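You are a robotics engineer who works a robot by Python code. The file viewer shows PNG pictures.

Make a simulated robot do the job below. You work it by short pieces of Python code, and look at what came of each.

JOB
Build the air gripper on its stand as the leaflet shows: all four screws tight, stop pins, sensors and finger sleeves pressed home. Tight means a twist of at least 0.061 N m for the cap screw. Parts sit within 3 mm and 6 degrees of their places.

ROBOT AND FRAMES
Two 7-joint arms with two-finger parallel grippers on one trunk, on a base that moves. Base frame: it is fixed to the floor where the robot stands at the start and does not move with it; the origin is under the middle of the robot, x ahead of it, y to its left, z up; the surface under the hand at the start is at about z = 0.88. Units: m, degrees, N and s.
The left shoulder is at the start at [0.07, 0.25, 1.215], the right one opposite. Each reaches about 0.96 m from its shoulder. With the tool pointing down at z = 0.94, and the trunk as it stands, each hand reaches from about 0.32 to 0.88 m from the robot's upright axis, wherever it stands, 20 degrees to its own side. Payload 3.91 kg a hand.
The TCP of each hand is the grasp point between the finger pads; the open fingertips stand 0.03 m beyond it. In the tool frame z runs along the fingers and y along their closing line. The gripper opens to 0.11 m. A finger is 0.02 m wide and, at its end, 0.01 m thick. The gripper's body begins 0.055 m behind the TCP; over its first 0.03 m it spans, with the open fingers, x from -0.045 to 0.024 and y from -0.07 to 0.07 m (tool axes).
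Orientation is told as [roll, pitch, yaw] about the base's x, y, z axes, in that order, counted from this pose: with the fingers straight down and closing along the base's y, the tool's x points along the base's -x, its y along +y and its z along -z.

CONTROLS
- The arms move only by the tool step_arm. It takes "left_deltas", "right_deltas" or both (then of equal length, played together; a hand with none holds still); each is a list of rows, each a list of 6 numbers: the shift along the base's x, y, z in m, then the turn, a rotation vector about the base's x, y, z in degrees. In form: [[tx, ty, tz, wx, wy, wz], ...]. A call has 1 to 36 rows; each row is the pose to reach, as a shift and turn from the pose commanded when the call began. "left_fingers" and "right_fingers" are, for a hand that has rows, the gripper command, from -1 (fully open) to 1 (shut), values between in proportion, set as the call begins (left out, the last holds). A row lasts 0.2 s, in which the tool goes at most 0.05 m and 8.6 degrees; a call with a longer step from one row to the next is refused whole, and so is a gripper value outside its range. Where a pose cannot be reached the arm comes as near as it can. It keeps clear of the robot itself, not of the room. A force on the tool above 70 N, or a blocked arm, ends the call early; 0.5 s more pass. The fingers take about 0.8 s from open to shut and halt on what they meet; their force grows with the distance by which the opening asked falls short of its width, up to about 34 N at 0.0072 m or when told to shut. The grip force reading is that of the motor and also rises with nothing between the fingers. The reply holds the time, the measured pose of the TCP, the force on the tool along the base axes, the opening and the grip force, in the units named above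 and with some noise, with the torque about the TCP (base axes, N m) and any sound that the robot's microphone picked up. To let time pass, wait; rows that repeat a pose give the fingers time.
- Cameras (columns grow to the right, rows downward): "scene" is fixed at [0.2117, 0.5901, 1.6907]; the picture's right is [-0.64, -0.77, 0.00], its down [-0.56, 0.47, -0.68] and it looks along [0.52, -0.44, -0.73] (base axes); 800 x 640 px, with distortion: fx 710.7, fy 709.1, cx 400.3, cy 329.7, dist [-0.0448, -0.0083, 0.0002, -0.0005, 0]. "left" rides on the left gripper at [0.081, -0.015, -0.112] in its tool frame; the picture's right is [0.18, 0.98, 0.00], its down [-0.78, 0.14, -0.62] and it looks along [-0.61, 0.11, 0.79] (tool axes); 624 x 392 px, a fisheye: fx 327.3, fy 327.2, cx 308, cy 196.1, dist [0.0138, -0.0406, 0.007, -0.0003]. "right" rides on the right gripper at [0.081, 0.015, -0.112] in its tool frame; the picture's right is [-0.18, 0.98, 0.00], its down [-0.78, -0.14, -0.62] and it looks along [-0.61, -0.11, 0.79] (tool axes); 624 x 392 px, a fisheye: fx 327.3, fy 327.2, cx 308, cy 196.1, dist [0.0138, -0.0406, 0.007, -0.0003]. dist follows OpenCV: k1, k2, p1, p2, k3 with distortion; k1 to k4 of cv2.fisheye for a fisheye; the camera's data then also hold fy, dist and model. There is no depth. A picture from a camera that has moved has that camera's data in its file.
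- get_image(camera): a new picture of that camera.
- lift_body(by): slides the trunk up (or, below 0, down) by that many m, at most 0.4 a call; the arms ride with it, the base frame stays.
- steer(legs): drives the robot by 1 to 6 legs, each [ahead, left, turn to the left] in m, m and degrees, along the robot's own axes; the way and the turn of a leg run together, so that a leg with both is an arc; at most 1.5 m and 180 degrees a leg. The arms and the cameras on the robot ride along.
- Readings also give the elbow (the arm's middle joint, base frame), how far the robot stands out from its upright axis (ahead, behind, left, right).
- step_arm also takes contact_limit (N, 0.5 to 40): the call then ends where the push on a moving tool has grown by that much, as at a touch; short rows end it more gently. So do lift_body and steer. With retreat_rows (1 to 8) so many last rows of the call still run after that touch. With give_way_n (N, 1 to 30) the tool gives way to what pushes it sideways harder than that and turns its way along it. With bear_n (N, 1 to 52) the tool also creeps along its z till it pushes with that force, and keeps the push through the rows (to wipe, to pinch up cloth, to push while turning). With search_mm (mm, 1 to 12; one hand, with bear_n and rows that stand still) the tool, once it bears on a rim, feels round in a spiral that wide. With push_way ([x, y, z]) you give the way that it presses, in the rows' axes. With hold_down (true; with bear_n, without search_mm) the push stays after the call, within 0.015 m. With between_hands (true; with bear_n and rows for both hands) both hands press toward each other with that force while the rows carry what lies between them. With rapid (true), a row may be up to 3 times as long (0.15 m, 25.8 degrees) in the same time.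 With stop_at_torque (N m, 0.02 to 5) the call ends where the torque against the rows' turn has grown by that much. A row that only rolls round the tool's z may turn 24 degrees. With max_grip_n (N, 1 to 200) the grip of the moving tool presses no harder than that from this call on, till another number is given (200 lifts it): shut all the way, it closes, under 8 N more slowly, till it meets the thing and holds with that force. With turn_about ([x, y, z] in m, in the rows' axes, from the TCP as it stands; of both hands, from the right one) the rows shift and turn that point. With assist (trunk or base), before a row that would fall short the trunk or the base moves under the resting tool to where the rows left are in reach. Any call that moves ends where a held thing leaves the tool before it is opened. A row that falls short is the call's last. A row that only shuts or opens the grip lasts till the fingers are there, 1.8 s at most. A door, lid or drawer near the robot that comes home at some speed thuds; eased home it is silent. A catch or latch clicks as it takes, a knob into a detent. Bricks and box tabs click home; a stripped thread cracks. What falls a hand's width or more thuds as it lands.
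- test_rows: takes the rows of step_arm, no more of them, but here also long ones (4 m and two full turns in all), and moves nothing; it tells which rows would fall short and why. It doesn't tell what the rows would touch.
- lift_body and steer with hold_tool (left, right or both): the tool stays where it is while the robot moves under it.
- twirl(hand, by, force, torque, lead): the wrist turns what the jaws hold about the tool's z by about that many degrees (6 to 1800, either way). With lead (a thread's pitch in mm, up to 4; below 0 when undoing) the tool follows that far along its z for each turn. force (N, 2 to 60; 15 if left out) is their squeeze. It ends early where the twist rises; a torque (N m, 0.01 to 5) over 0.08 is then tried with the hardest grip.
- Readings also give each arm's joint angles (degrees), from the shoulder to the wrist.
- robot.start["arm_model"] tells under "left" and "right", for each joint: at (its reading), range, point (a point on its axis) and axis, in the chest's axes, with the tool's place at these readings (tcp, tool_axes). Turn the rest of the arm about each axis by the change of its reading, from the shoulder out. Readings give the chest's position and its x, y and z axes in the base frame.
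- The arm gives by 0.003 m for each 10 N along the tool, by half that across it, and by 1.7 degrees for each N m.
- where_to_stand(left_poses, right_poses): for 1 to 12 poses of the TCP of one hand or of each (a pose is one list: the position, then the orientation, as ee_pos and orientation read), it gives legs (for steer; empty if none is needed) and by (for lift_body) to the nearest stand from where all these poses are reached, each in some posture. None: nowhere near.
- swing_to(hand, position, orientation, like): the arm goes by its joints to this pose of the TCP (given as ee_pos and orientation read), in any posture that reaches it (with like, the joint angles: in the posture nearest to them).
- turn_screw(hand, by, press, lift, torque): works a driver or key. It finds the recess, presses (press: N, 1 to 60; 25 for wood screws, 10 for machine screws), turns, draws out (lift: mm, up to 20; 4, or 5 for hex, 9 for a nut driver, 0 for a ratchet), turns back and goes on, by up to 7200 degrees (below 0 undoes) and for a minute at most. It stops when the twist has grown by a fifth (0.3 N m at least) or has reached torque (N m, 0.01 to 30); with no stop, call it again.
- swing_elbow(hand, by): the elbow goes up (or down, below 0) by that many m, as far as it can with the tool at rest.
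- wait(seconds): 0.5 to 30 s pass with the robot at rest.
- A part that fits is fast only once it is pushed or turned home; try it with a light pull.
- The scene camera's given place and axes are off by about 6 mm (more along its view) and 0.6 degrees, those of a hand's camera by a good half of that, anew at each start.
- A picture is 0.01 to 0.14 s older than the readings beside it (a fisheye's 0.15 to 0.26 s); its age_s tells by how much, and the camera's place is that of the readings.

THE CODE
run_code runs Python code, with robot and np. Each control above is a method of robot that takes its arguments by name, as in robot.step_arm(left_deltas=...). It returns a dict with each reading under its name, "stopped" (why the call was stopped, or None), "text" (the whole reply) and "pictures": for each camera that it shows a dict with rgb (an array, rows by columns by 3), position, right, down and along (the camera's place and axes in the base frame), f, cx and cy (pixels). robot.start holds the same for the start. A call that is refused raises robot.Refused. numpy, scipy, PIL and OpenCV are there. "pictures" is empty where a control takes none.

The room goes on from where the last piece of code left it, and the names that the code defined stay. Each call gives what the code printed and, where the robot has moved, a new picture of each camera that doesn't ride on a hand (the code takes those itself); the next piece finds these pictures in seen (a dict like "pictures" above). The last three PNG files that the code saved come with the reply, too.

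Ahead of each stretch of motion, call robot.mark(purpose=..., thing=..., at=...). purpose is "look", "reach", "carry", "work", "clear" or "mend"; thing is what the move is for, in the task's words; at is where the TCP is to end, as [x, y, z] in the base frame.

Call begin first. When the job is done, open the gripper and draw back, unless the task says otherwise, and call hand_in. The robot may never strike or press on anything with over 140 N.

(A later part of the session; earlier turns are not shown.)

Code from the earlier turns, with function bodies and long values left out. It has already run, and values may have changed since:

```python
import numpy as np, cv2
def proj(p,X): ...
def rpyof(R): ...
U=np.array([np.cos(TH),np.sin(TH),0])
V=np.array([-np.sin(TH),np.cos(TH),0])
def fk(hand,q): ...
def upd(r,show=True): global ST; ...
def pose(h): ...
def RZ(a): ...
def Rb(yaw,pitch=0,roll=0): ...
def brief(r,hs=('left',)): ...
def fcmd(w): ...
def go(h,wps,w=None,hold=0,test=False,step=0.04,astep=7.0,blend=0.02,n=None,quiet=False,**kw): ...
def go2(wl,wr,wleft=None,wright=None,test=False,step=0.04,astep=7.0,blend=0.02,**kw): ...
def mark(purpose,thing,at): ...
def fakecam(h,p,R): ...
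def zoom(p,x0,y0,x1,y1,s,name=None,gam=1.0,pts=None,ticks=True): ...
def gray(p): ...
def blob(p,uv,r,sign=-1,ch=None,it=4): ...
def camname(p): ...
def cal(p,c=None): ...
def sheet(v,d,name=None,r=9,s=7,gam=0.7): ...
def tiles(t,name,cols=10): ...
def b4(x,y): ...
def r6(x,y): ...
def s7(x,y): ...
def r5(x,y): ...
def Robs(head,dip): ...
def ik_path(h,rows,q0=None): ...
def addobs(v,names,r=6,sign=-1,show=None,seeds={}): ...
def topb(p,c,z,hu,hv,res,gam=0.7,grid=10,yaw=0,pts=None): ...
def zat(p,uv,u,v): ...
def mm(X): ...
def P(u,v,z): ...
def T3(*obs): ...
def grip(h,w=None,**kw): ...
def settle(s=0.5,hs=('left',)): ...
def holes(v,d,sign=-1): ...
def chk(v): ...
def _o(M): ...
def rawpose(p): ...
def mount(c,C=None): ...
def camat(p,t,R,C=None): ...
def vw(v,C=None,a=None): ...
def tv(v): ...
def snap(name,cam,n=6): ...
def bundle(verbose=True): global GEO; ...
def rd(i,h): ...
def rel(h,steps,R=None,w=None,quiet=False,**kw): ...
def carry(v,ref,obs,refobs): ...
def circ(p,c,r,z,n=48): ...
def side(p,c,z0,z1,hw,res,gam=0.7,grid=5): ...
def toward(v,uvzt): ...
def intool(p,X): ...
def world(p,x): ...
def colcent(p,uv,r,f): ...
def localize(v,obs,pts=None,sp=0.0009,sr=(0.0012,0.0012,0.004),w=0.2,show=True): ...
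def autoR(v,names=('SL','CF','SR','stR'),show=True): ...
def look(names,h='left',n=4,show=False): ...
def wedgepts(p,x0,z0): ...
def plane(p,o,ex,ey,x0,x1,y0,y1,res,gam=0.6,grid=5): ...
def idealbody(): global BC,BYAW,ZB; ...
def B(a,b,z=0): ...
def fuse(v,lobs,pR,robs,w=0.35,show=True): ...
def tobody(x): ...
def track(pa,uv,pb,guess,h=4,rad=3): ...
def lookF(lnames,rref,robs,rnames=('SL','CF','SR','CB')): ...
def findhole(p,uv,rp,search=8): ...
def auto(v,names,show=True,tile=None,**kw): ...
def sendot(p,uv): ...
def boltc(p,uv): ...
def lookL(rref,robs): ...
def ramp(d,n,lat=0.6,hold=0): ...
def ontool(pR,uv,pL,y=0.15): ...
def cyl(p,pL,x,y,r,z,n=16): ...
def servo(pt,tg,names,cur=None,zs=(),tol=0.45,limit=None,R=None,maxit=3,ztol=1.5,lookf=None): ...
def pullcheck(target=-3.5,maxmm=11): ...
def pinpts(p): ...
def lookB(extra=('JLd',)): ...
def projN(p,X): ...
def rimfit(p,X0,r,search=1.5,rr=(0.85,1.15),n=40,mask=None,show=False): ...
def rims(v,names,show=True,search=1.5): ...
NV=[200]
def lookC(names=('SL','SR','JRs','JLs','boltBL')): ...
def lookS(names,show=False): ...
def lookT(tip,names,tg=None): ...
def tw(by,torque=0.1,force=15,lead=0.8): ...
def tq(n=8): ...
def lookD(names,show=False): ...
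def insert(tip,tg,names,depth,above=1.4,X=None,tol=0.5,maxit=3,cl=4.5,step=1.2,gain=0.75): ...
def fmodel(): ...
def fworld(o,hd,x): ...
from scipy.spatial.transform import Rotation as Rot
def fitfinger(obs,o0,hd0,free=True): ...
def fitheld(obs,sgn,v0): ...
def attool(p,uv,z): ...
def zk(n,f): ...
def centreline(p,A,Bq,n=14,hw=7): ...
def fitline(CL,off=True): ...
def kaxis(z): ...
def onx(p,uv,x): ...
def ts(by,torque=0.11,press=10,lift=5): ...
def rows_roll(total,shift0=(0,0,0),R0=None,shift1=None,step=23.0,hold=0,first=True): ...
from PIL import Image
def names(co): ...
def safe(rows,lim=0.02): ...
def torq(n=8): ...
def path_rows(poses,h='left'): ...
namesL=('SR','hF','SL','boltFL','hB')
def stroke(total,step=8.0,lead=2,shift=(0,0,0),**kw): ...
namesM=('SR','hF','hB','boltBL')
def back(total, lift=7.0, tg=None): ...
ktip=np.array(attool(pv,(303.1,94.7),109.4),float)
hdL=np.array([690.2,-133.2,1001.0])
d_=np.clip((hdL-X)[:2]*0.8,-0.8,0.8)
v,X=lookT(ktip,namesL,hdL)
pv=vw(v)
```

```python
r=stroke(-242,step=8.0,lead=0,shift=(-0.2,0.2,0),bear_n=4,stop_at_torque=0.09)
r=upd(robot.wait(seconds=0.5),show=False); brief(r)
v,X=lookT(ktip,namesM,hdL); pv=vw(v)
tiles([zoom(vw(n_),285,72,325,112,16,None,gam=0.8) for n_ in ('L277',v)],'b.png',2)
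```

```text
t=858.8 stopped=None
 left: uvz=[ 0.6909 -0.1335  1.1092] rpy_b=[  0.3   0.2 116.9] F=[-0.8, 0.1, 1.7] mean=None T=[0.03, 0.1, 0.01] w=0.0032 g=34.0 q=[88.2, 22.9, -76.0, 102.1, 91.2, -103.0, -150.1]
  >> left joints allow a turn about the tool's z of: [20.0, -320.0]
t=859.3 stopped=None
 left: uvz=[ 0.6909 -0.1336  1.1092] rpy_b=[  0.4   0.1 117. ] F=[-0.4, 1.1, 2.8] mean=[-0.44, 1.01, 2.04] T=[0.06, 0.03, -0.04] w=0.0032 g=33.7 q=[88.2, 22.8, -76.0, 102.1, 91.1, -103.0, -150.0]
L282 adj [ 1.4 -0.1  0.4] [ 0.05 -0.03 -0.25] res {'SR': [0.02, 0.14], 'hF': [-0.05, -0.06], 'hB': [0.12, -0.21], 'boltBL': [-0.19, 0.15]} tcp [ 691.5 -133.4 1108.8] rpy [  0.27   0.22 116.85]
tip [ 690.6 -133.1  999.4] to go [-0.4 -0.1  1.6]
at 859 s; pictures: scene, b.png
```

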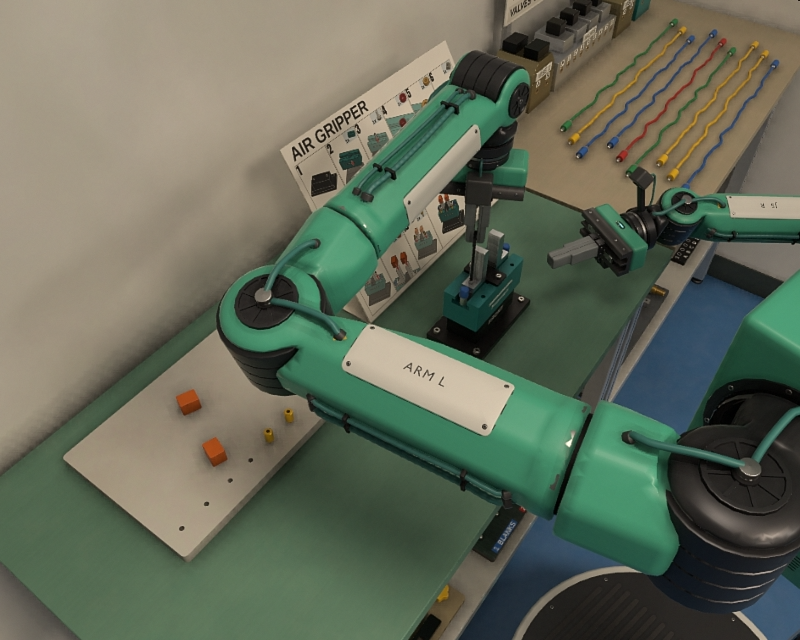

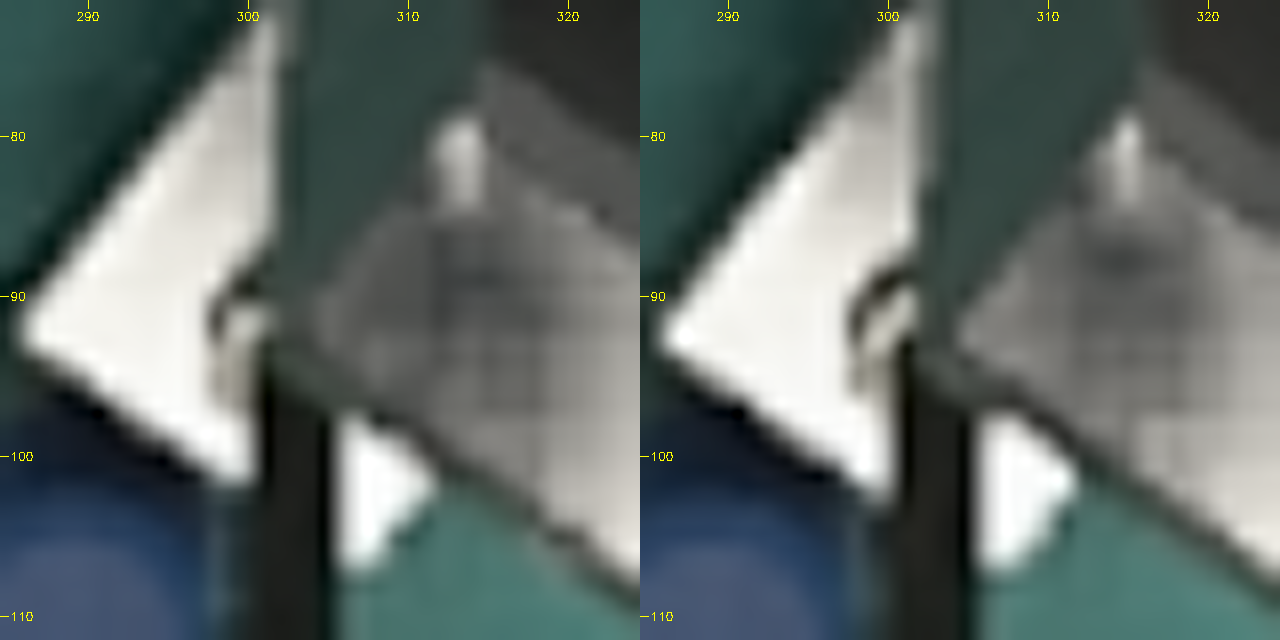

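```python
r=back(301,lift=5.5,tg=(-0.3,-0.1,0))
NV[0]+=1; v='L%d'%NV[0]; snap(v,'left',n=8); pv=vw(v)
Image.fromarray(pv['rgb']).resize((1248,784),Image.LANCZOS).save('a.png')
```

```text
t=863.3 stopped=None
 left: uvz=[ 0.6878 -0.1349  1.112 ] rpy_b=[-0.3  0.  57.9] F=[0.3, 1.2, 0.0] mean=[-0.07, 0.14, 0.29] T=[-0.03, 0.0, 0.01] w=0.0032 g=34.1 q=[99.7, 23.8, -89.4, 102.2, 99.2, -92.3, 150.3]
  >> left joints allow a turn about the tool's z of: [320.0, -20.0]
at 863 s; pictures: scene, a.png
```

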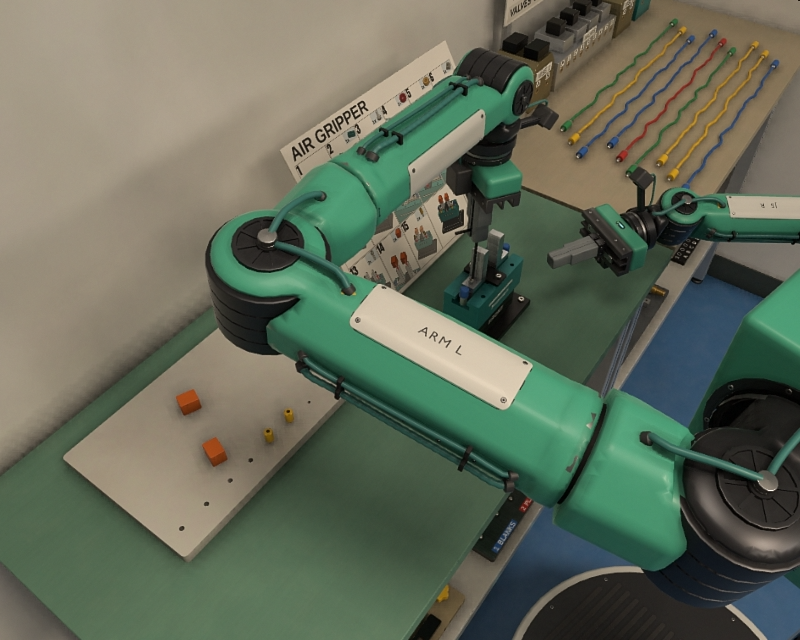

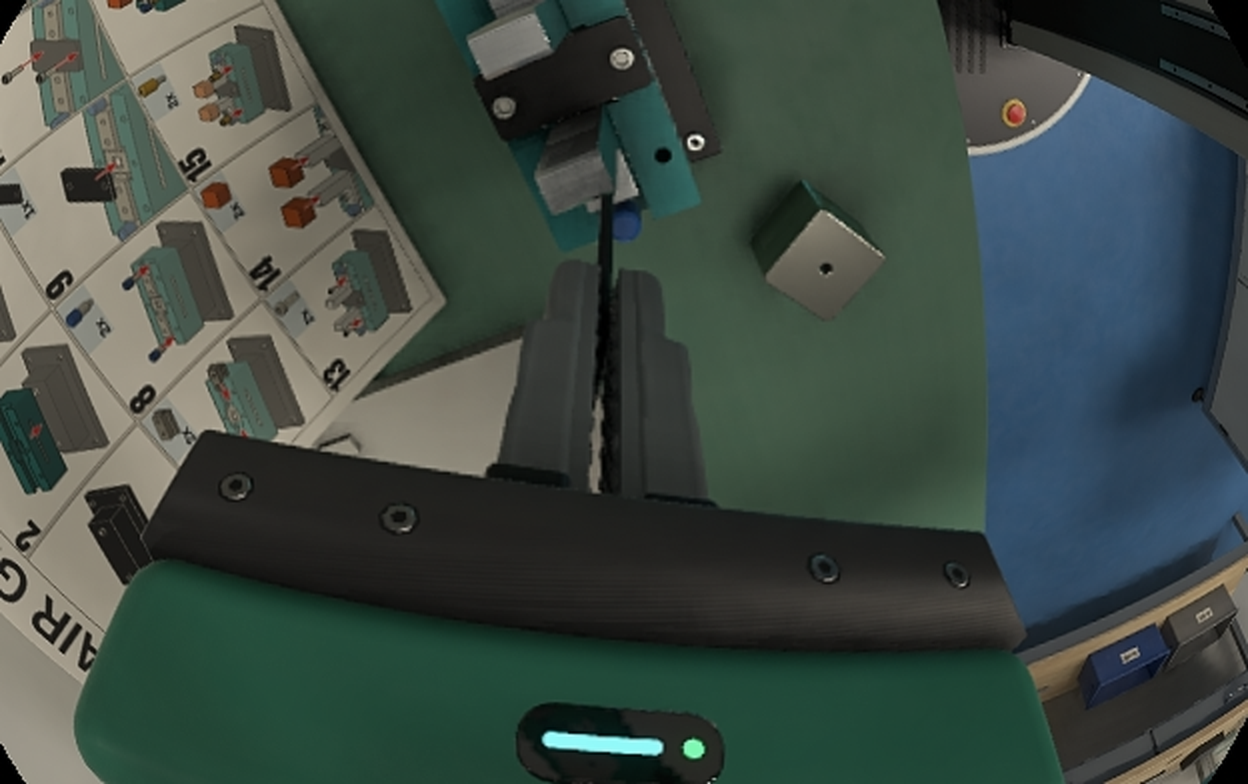

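```python
namesN=('SL','hF','hB','boltFL')
hdL=np.array([690.35,-133.2,1000.3])
v,X=lookT(ktip,namesN,hdL)
d_=hdL+[0,0,0.6]-X
rel('left',[(0.85*d_[0],0.85*d_[1],d_[2])]*3)
v,X=lookT(ktip,namesN,hdL)
```

```text
L284 adj [ 0.5 -0.4  0.5] [ 0.    0.07 -0.08] res {'SL': [-0.21, 0.08], 'hF': [0.03, 0.27], 'hB': [-0.12, -0.29], 'boltFL': [0.58, -0.09]} tcp [ 688.8 -135.1 1112.3] rpy [-0.14  0.01 57.88]
tip [ 689.5 -134.2 1002.9] to go [ 0.85  1.   -2.6 ]
t=863.9 stopped=None
 left: uvz=[ 0.688  -0.1345  1.1102] rpy_b=[-0.2  0.  57.8] F=[-0.3, -0.5, 0.2] mean=[0.06, 0.06, 0.15] T=[0.0, 0.03, 0.02] w=0.0032 g=34.3 q=[99.5, 23.9, -89.5, 102.3, 99.0, -92.2, 150.2]
  >> left joints allow a turn about the tool's z of: [320.0, -20.0]
L285 adj [ 1.3 -0.6  0.5] [ 0.06  0.04 -0.12] res {'SL': [-0.18, 0.05], 'hF': [-0.15, 0.02], 'hB': [0.02, -0.23], 'boltFL': [0.53, 0.21]} tcp [ 689.4 -134.4 1110.3] rpy [-0.1  -0.02 57.82]
tip [ 690.1 -133.5 1000.9] to go [ 0.25  0.3  -0.6 ]
at 864 s; pictures: scene
```

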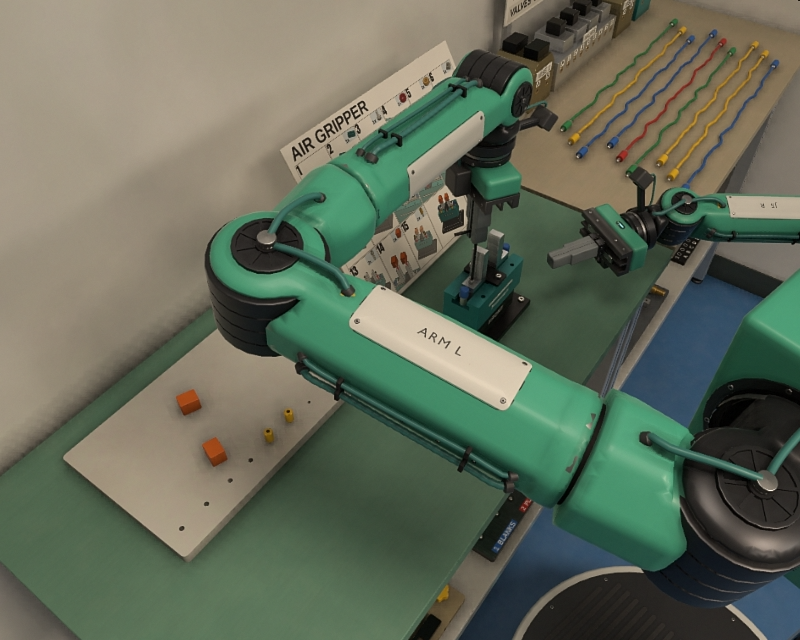

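```python
r=rel('left',[(0.2,0.25,-0.5)]*4,bear_n=4)
v,X=lookT(ktip,namesN,hdL)
r=stroke(-301,step=8.4,lead=0,bear_n=4.5,stop_at_torque=0.09)
r=upd(robot.wait(seconds=0.5),show=False); brief(r)
v,X=lookT(ktip,namesM,hdL); pv=vw(v)
tiles([zoom(vw(n_),285,72,325,112,11,None,gam=0.8) for n_ in ('L277','L282',v)],'b.png',3)
```

```text
t=865.1 stopped=None
 left: uvz=[ 0.6892 -0.1341  1.1083] rpy_b=[-0.2 -0.1 57.8] F=[1.0, -1.0, 4.6] mean=[0.05, -0.03, 4.48] T=[-0.03, -0.09, 0.03] w=0.0032 g=34.1 q=[99.4, 23.9, -89.5, 102.4, 98.9, -92.2, 150.2]
  >> left joints allow a turn about the tool's z of: [320.0, -20.0]
L286 adj [ 0.6 -0.4  1.2] [ 0.06  0.04 -0.12] res {'SL': [-0.08, -0.01], 'hF': [-0.07, 0.05], 'hB': [-0.08, -0.19], 'boltFL': [0.38, 0.25]} tcp [ 689.1 -134.3 1109.6] rpy [-0.16 -0.02 57.81]
tip [ 689.9 -133.4 1000.2] to go [0.45 0.2  0.1 ]
t=872.8 stopped=None
 left: uvz=[ 0.6904 -0.1348  1.1087] rpy_b=[ -0.3   0.  116.8] F=[0.1, -0.3, 5.1] mean=None T=[0.04, -0.04, -0.02] w=0.0032 g=34.1 q=[88.6, 22.6, -76.5, 102.0, 91.0, -102.9, -150.2]
  >> left joints allow a turn about the tool's z of: [20.0, -320.0]
t=873.3 stopped=None
 left: uvz=[ 0.6902 -0.1346  1.1087] rpy_b=[ -0.3   0.1 116.8] F=[1.5, 0.3, 3.6] mean=[0.8, 0.03, 4.19] T=[0.0, -0.1, -0.02] w=0.0032 g=34.0 q=[88.6, 22.7, -76.5, 102.1, 90.9, -102.9, -150.1]
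L287 adj [ 1.8 -0.4  0.4] [ 0.03 -0.01 -0.21] res {'SR': [0.15, 0.16], 'hF': [-0.18, -0.11], 'hB': [0.05, -0.22], 'boltBL': [-0.09, 0.19]} tcp [ 691.3 -134.3 1108.4] rpy [ -0.41   0.13 116.69]
tip [ 691.5 -133.2  999. ] to go [-1.15  0.    1.3 ]
at 873 s; pictures: scene, b.png
```

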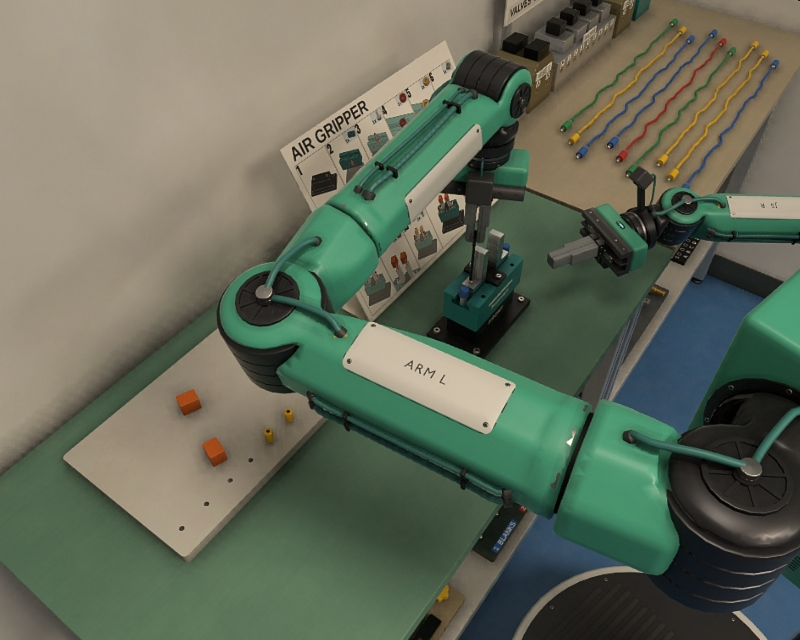

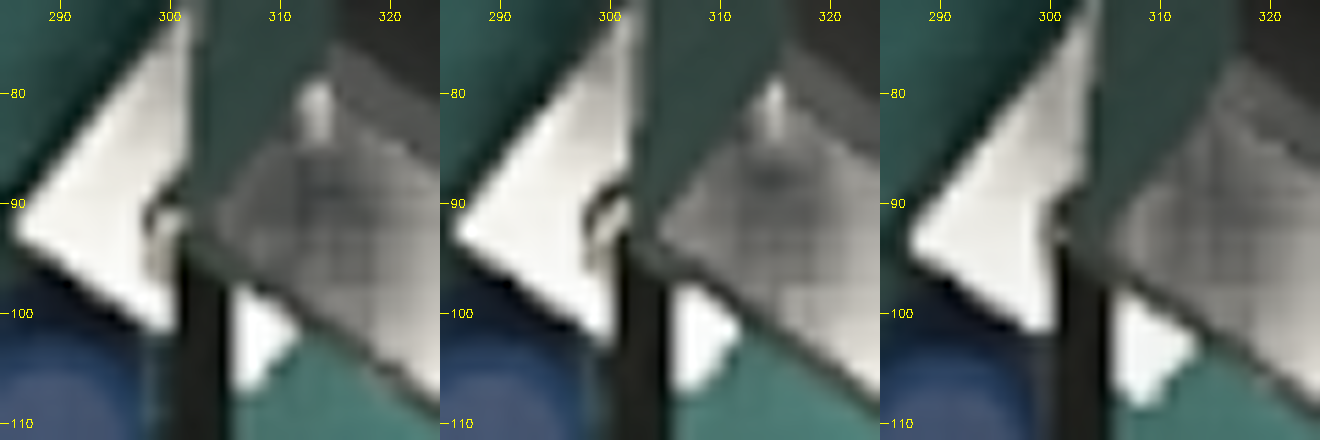

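```python
r=back(250,lift=8.0,tg=(-1.1,0,0))
hdL=np.array([690.3,-133.2,999.7])
v,X=lookT(ktip,namesL,hdL); pv=vw(v)
zoom(pv,290,75,320,105,28,'b.png',gam=0.8,pts=[proj(pv,P(*hdL)),proj(pv,world(pv,ktip))])
```

```text
t=876.8 stopped=None
 left: uvz=[ 0.6881 -0.1326  1.1138] rpy_b=[0.1 0.3 6.7] F=[0.2, 0.1, -0.2] mean=[-0.07, 0.0, 0.32] T=[0.0, -0.01, -0.01] w=0.0032 g=33.8 q=[97.9, 23.9, -86.9, 102.0, 98.5, -94.6, 99.1]
  >> left joints allow a turn about the tool's z of: [270.0, -70.0]
L288 adj [ 0.5 -0.1  1. ] [ 0.04  0.05 -0.11] res {'SR': [0.08, -0.22], 'hF': [0.06, 0.17], 'SL': [-0.43, 0.09], 'boltFL': [0.37, -0.23], 'hB': [-0.05, 0.13]} tcp [ 688.6 -132.9 1114.2] rpy [0.08 0.34 6.71]
tip [ 689.1 -132.6 1004.8] to go [ 1.2 -0.6 -5.1]
at 877 s; pictures: scene, b.png
```

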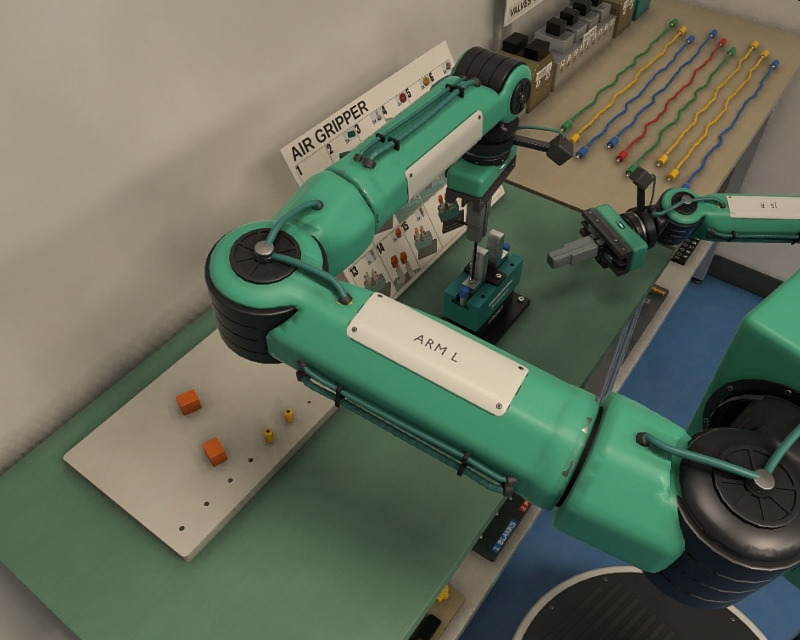

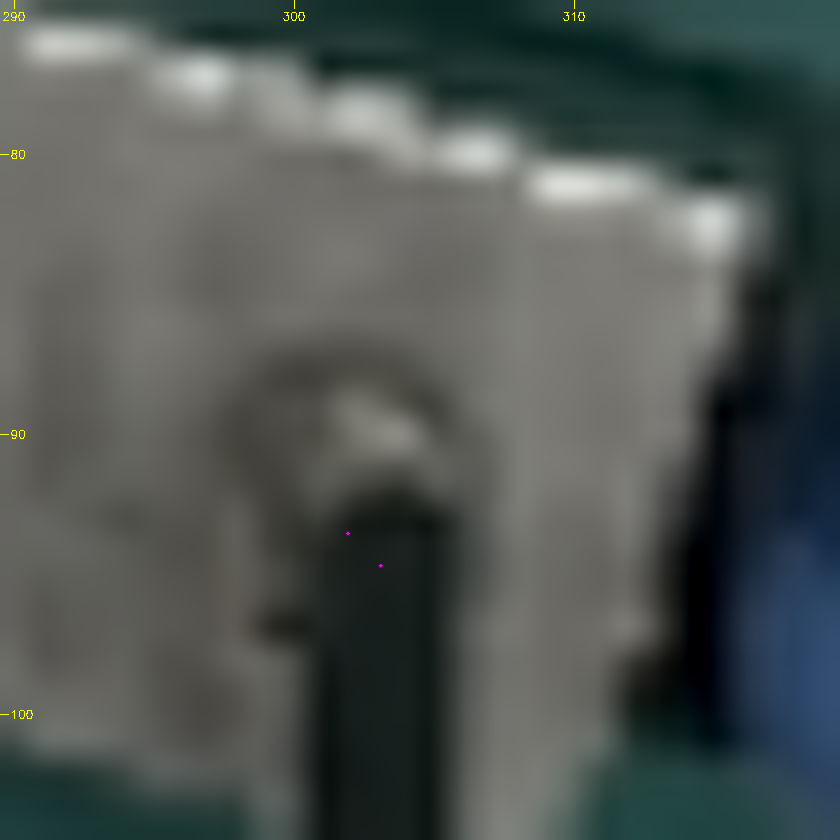

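```python
hdL=np.array([690.2,-133.2,999.6])
rel('left',[(1.0,-0.55,0)]*3)
v,X=lookT(ktip,namesL,hdL)
if np.linalg.norm((X-hdL)[:2])<0.7 and 3<X[2]-hdL[2]<9:
    r=ts(1440)
    snap('L112','left',n=12)
    Image.fromarray(vw('L112')['rgb']).resize((1248,784),Image.LANCZOS).save('a.png')
    zoom(vw('L112'),285,72,325,112,20,'b.png',gam=0.8)
```

```text
t=877.5 stopped=None
 left: uvz=[ 0.6882 -0.1325  1.1138] rpy_b=[0.1 0.3 6.5] F=[0.2, 0.1, 0.1] mean=[-0.2, 0.05, -0.48] T=[0.0, -0.01, 0.01] w=0.0032 g=33.8 q=[97.8, 23.9, -86.9, 102.0, 98.5, -94.6, 99.1]
  >> left joints allow a turn about the tool's z of: [270.0, -70.0]
L289 adj [ 0.3 -0.1  1.2] [ 0.04  0.05 -0.22] res {'SR': [0.04, -0.11], 'hF': [0.03, 0.17], 'SL': [-0.14, 0.15], 'boltFL': [0.33, -0.21], 'hB': [-0.15, -0.04]} tcp [ 688.5 -132.9 1114.3] rpy [0.1  0.33 6.53]
tip [ 689.  -132.5 1004.9] to go [ 1.2 -0.7 -5.3]
at 878 s; pictures: scene
```

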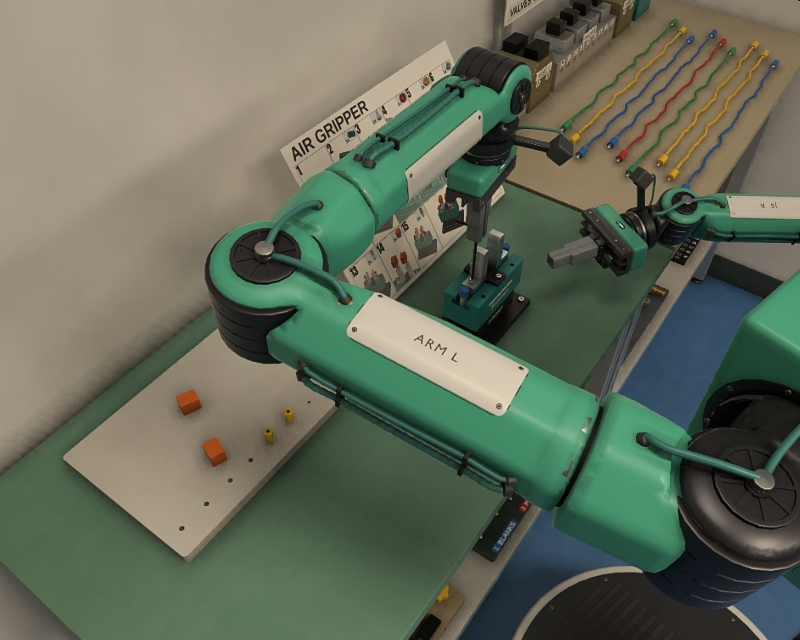

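```python
rel('left',[(0.8,-0.45,-0.8)]*3)
v,X=lookT(ktip,namesL,hdL)
if np.linalg.norm((X-hdL)[:2])<0.8 and 3<X[2]-hdL[2]<9:
    r=ts(1440)
    snap('L112','left',n=12)
    Image.fromarray(vw('L112')['rgb']).resize((1248,784),Image.LANCZOS).save('a.png')
    zoom(vw('L112'),285,72,325,112,20,'b.png',gam=0.8)
```

```text
t=878.3 stopped=None
 left: uvz=[ 0.6903 -0.1328  1.1128] rpy_b=[0.2 0.3 7.1] F=[0.1, 0.4, -0.6] mean=[-0.13, -0.45, -0.32] T=[0.02, 0.01, 0.01] w=0.0032 g=34.3 q=[97.8, 23.8, -86.9, 101.7, 98.4, -94.6, 99.3]
  >> left joints allow a turn about the tool's z of: [270.0, -70.0]
L290 adj [ 0.8 -1.2  0.9] [ 0.02  0.04 -0.15] res {'SR': [0.1, -0.22], 'hF': [-0.07, 0.16], 'SL': [-0.21, 0.17], 'boltFL': [0.24, -0.22], 'hB': [-0.04, 0.04]} tcp [ 690.3 -133.9 1113.1] rpy [0.07 0.41 7.08]
tip [ 690.6 -133.6 1003.7] to go [-0.4  0.4 -4.1]
t=941.1 stopped=the bit has found no recess
 left: uvz=[ 0.6912 -0.1347  1.1075] rpy_b=[  0.    0.  -37.7] F=[-0.2, -0.2, -1.0] mean=[-0.06, 0.11, 3.85] T=[0.04, 0.02, 0.02] w=0.0032 g=33.9 q=[90.0, 23.0, -78.0, 101.9, 92.3, -101.5, 55.3]
  >> turned: 0.0
  >> stopped: the bit has found no recess
['time: 941.1', 'turned: 0.0', 'stopped: the bit has found no recess']
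at 941 s; pictures: scene, a.png, b.png
```

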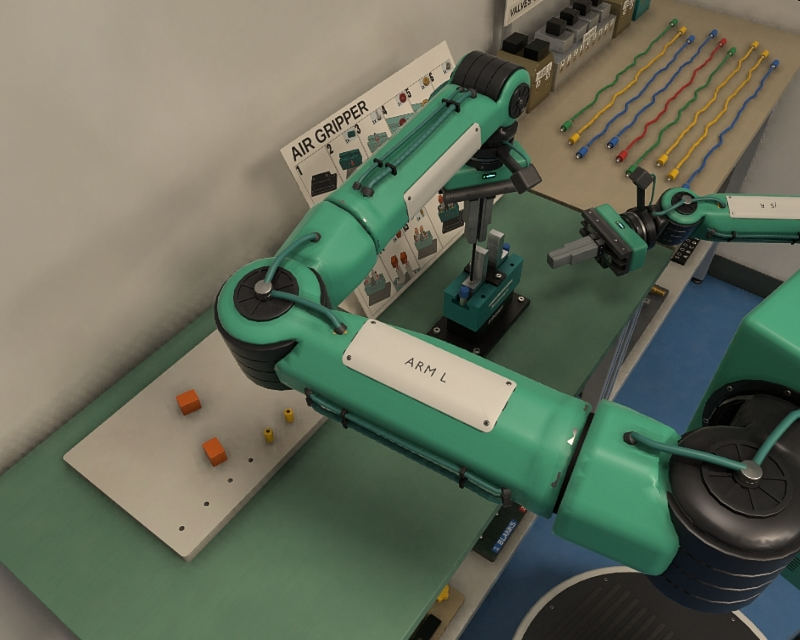

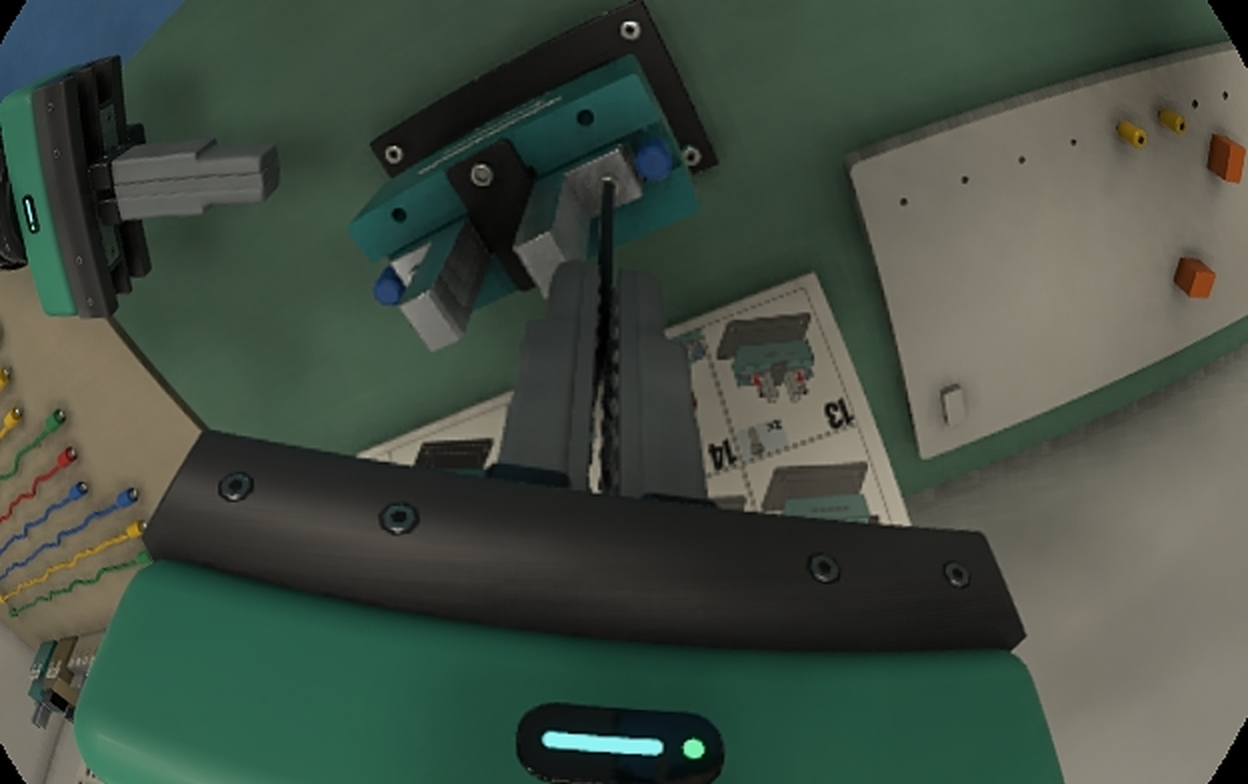

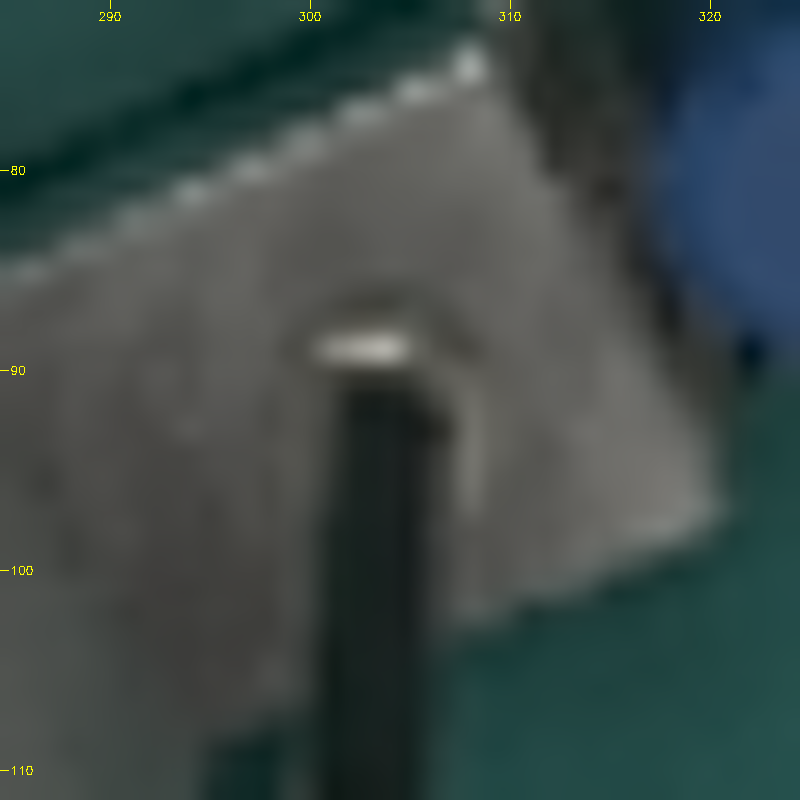

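```python
r=upd(robot.wait(seconds=0.6),show=False); brief(r)
namesP=('SR','hF','SL','boltFL','boltFR','boltBL')
v,X=lookT(ktip,namesP,hdL); pv=vw(v)
zoom(pv,290,78,320,108,28,'b.png',gam=0.8,pts=[proj(pv,P(*hdL)),proj(pv,world(pv,ktip))])
tiles([zoom(vw(n_),280,70,330,210,6,None,gam=0.6) for n_ in ('L290',v)],'c.png',2)
```

```text
t=941.7 stopped=None
 left: uvz=[ 0.6909 -0.1343  1.1077] rpy_b=[  0.    0.  -37.6] F=[0.6, -0.6, -0.5] mean=[0.14, 0.06, 0.05] T=[0.0, -0.02, 0.02] w=0.0032 g=34.1 q=[90.0, 23.0, -78.0, 102.0, 92.4, -101.5, 55.3]
L291 adj [-0.2  0.1  0.8] [ 0.07  0.08 -0.02] res {'SR': [-0.01, -0.19], 'hF': [0.06, 0.24], 'SL': [-0.11, 0.33], 'boltFL': [-0.12, -0.39], 'boltFR': [-0.01, -0.16], 'boltBL': [0.23, 0.0]} tcp [ 690.4 -133.  1108.7] rpy [ -0.14  -0.   -37.57]
tip [ 691.3 -133.8  999.3] to go [-1.1  0.6  0.3]
at 942 s; pictures: scene, b.png, c.png
```

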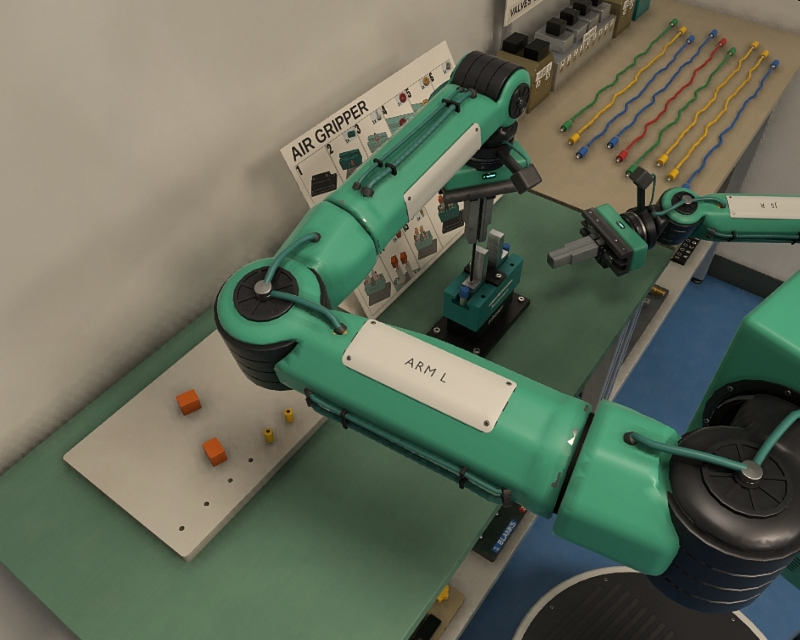

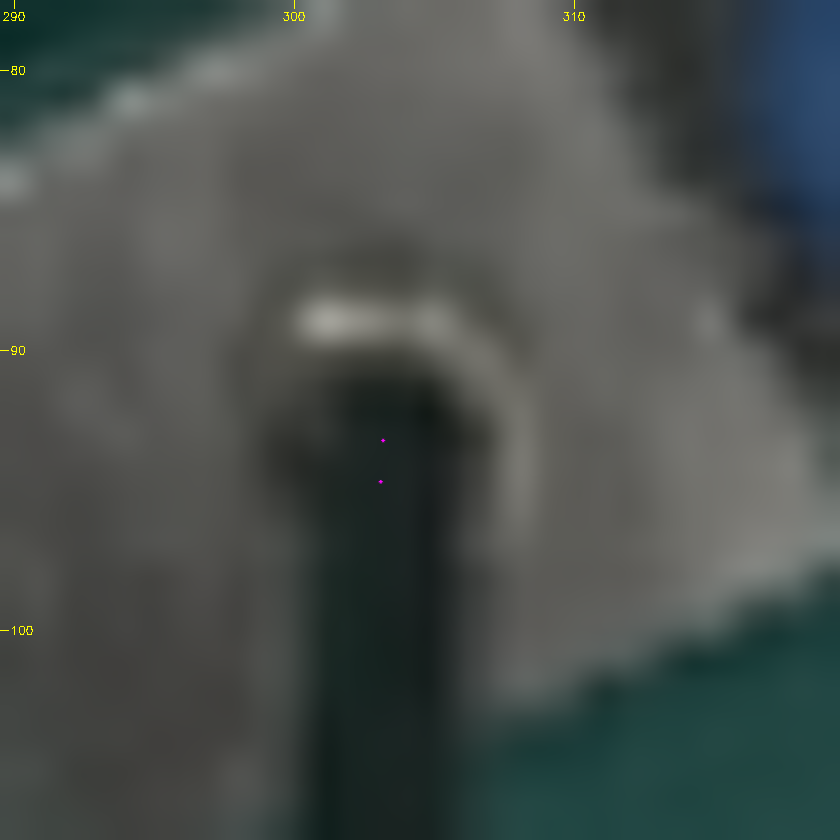

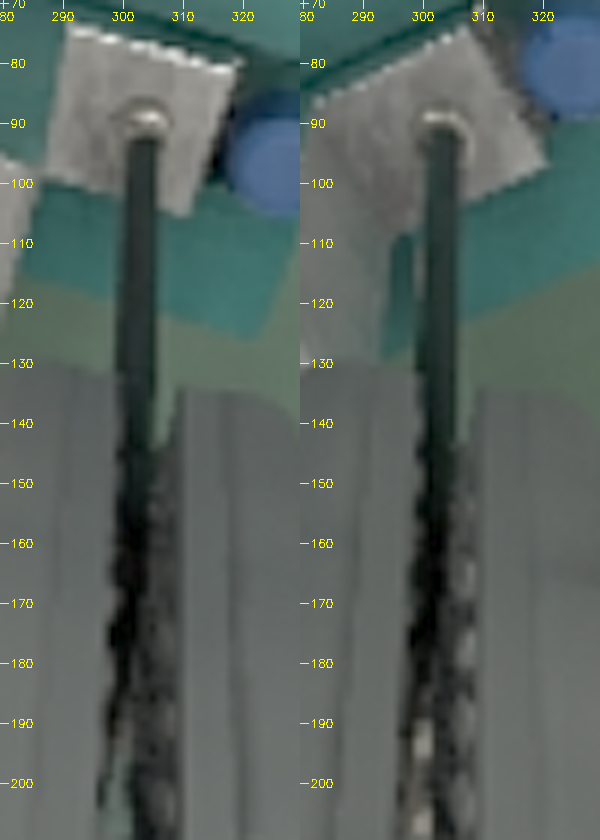

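```python
ktip=np.array(attool(pv,(303.3,93.2),109.0),float); print(ktip)
r=rel('left',[(0,0,0)]*5,bear_n=5)
v,X=lookT(ktip,namesP,hdL); pv=vw(v)
zoom(pv,290,78,320,108,28,'b.png',gam=0.8,pts=[proj(pv,P(*hdL)),proj(pv,world(pv,ktip))])
```

```text
[  0.1493   0.025  109.    ]
t=942.9 stopped=None
 left: uvz=[ 0.6908 -0.1342  1.1077] rpy_b=[  0.   -0.1 -37.6] F=[0.2, 0.6, 4.2] mean=[0.05, -0.15, 4.68] T=[0.05, 0.08, 0.0] w=0.0032 g=33.7 q=[90.0, 23.1, -78.0, 102.0, 92.2, -101.4, 55.3]
  >> left joints allow a turn about the tool's z of: [220.0, -120.0]
L292 adj [0.2 0.6 0.5] [ 0.12 -0.   -0.12] res {'SR': [-0.16, -0.14], 'hF': [0.04, 0.11], 'SL': [-0.17, 0.24], 'boltFL': [0.16, -0.3], 'boltFR': [0.22, -0.02], 'boltBL': [0.03, 0.01]} tcp [ 690.5 -133.  1108.3] rpy [ -0.11  -0.07 -37.61]
tip [ 690.4 -133.2  999.3] to go [-0.2  0.   0.3]
at 943 s; pictures: scene, b.png
```

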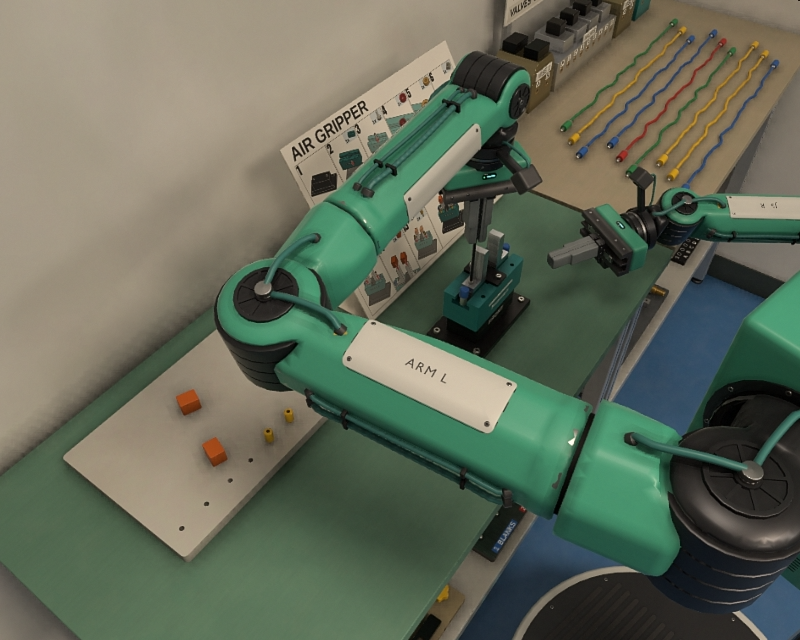

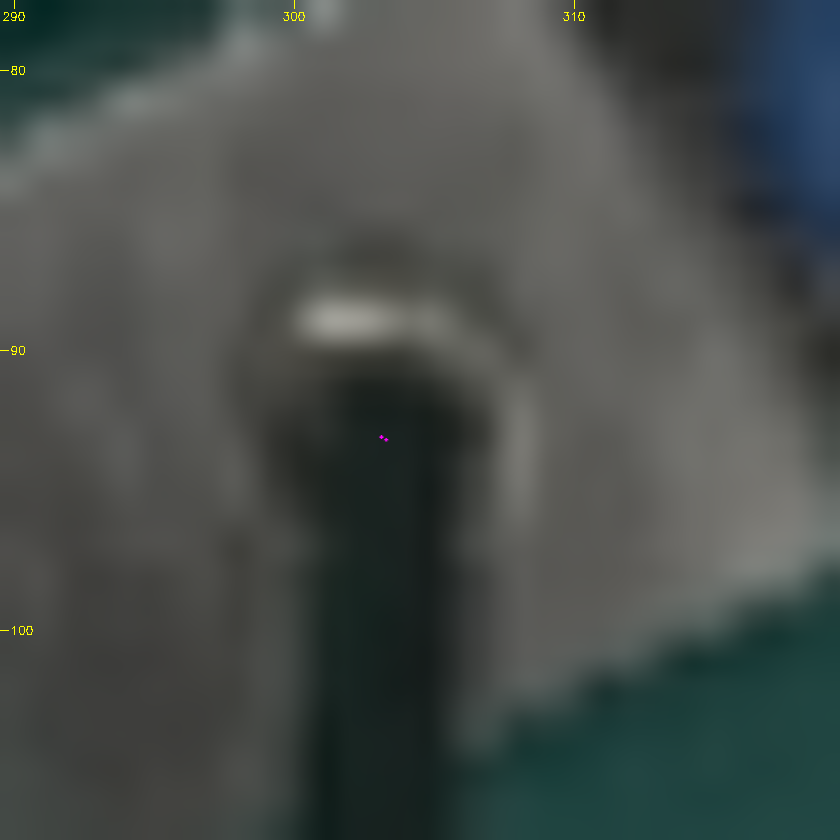

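```python
r=stroke(-205,step=5.9,lead=0,bear_n=5,stop_at_torque=0.09)
r=upd(robot.wait(seconds=0.5),show=False); brief(r)
yw=rpyof(pose('left')[1]); print(yw)
NV[0]+=1; v='L%d'%NV[0]; snap(v,'left',n=12); pv=vw(v)
Image.fromarray(pv['rgb']).resize((1248,784),Image.LANCZOS).save('a.png')
zoom(pv,290,78,320,108,28,'b.png',gam=0.8)
```

```text
t=950.3 stopped=None
 left: uvz=[ 0.6909 -0.1337  1.1068] rpy_b=[ -0.3  -0.2 117.3] F=[0.4, -0.5, 6.1] mean=None T=[-0.07, 0.01, -0.01] w=0.0032 g=33.3 q=[86.7, 22.0, -74.1, 101.8, 89.7, -105.2, -149.6]
  >> left joints allow a turn about the tool's z of: [20.0, -320.0]
t=950.8 stopped=None
 left: uvz=[ 0.6908 -0.1337  1.1068] rpy_b=[ -0.3  -0.3 117.3] F=[-0.5, -0.1, 5.0] mean=[0.04, -0.12, 5.95] T=[-0.06, -0.04, -0.04] w=0.0032 g=34.1 q=[86.7, 22.0, -74.1, 101.8, 89.7, -105.2, -149.7]
[ -0.3  -0.3 131.1]
at 951 s; pictures: scene, a.png, b.png
```

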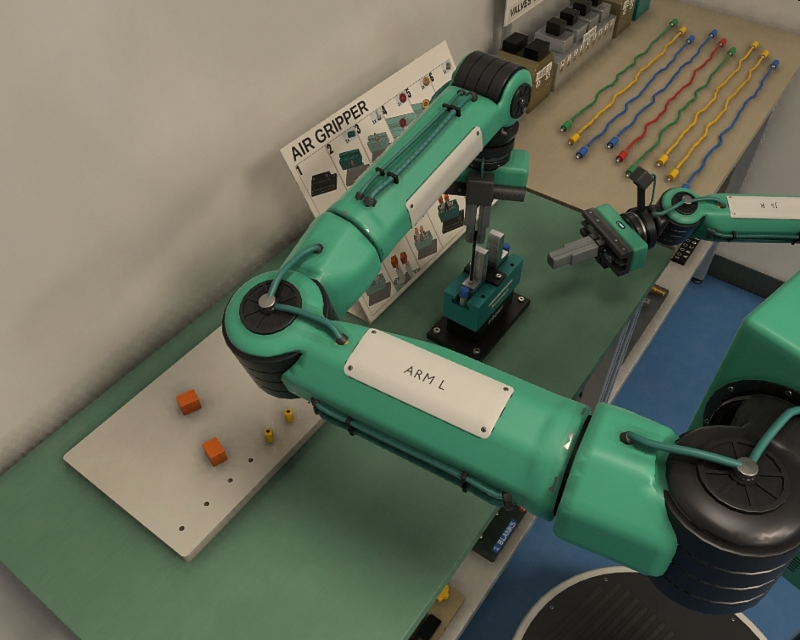

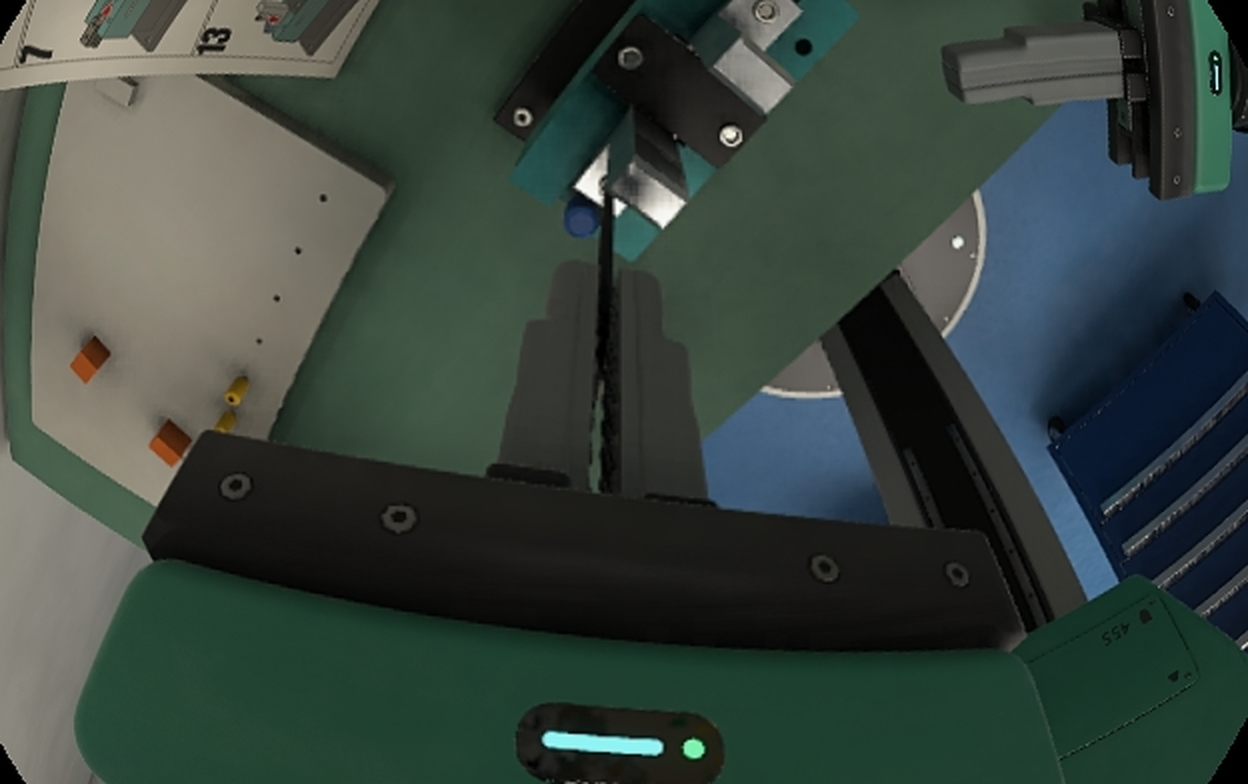

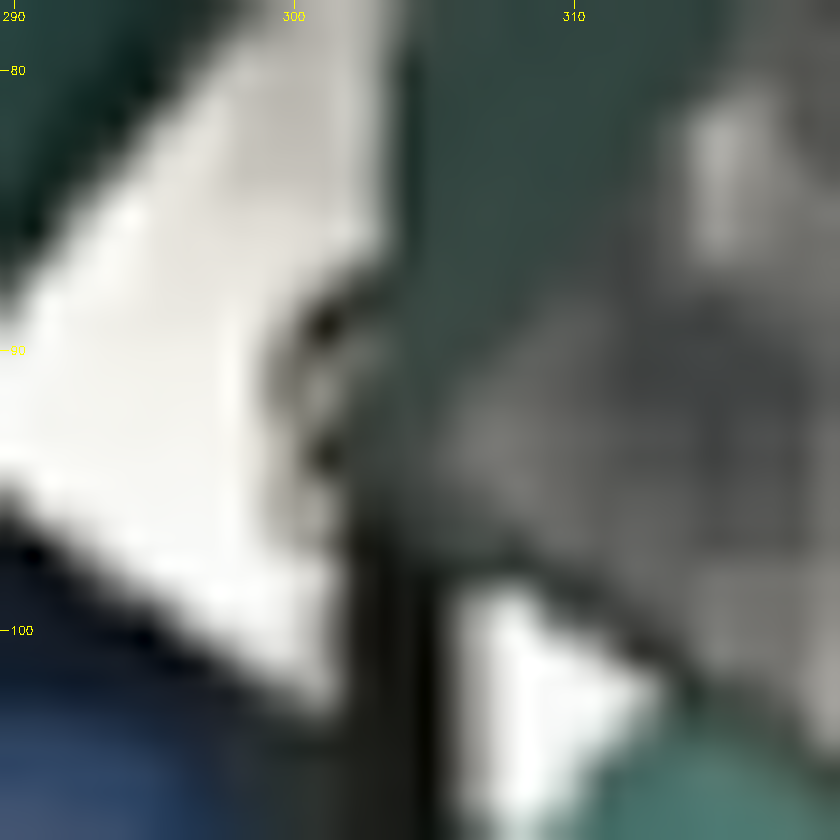

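```python
v,X=lookT(ktip,namesM,hdL); pv=vw(v)
tiles([zoom(vw(n_),280,70,330,210,6,None,gam=0.6) for n_ in ('L277','L287',v)],'c.png',3)
snap('S113','scene',n=16)
tiles([zoom(vw(n_),456,262,486,292,20,None,gam=0.8) for n_ in ('S111','S113')],'a.png',2)
```

```text
L294 adj [ 1.5 -0.8  0.6] [ 0.02  0.   -0.19] res {'SR': [0.22, 0.14], 'hF': [-0.22, -0.08], 'hB': [0.02, -0.24], 'boltBL': [-0.05, 0.19]} tcp [ 691.4 -134.2 1107.3] rpy [ -0.29  -0.26 117.17]
tip [ 691.7 -133.7  998.3] to go [-1.5  0.5  1.3]
at 951 s; pictures: c.png, a.png
```

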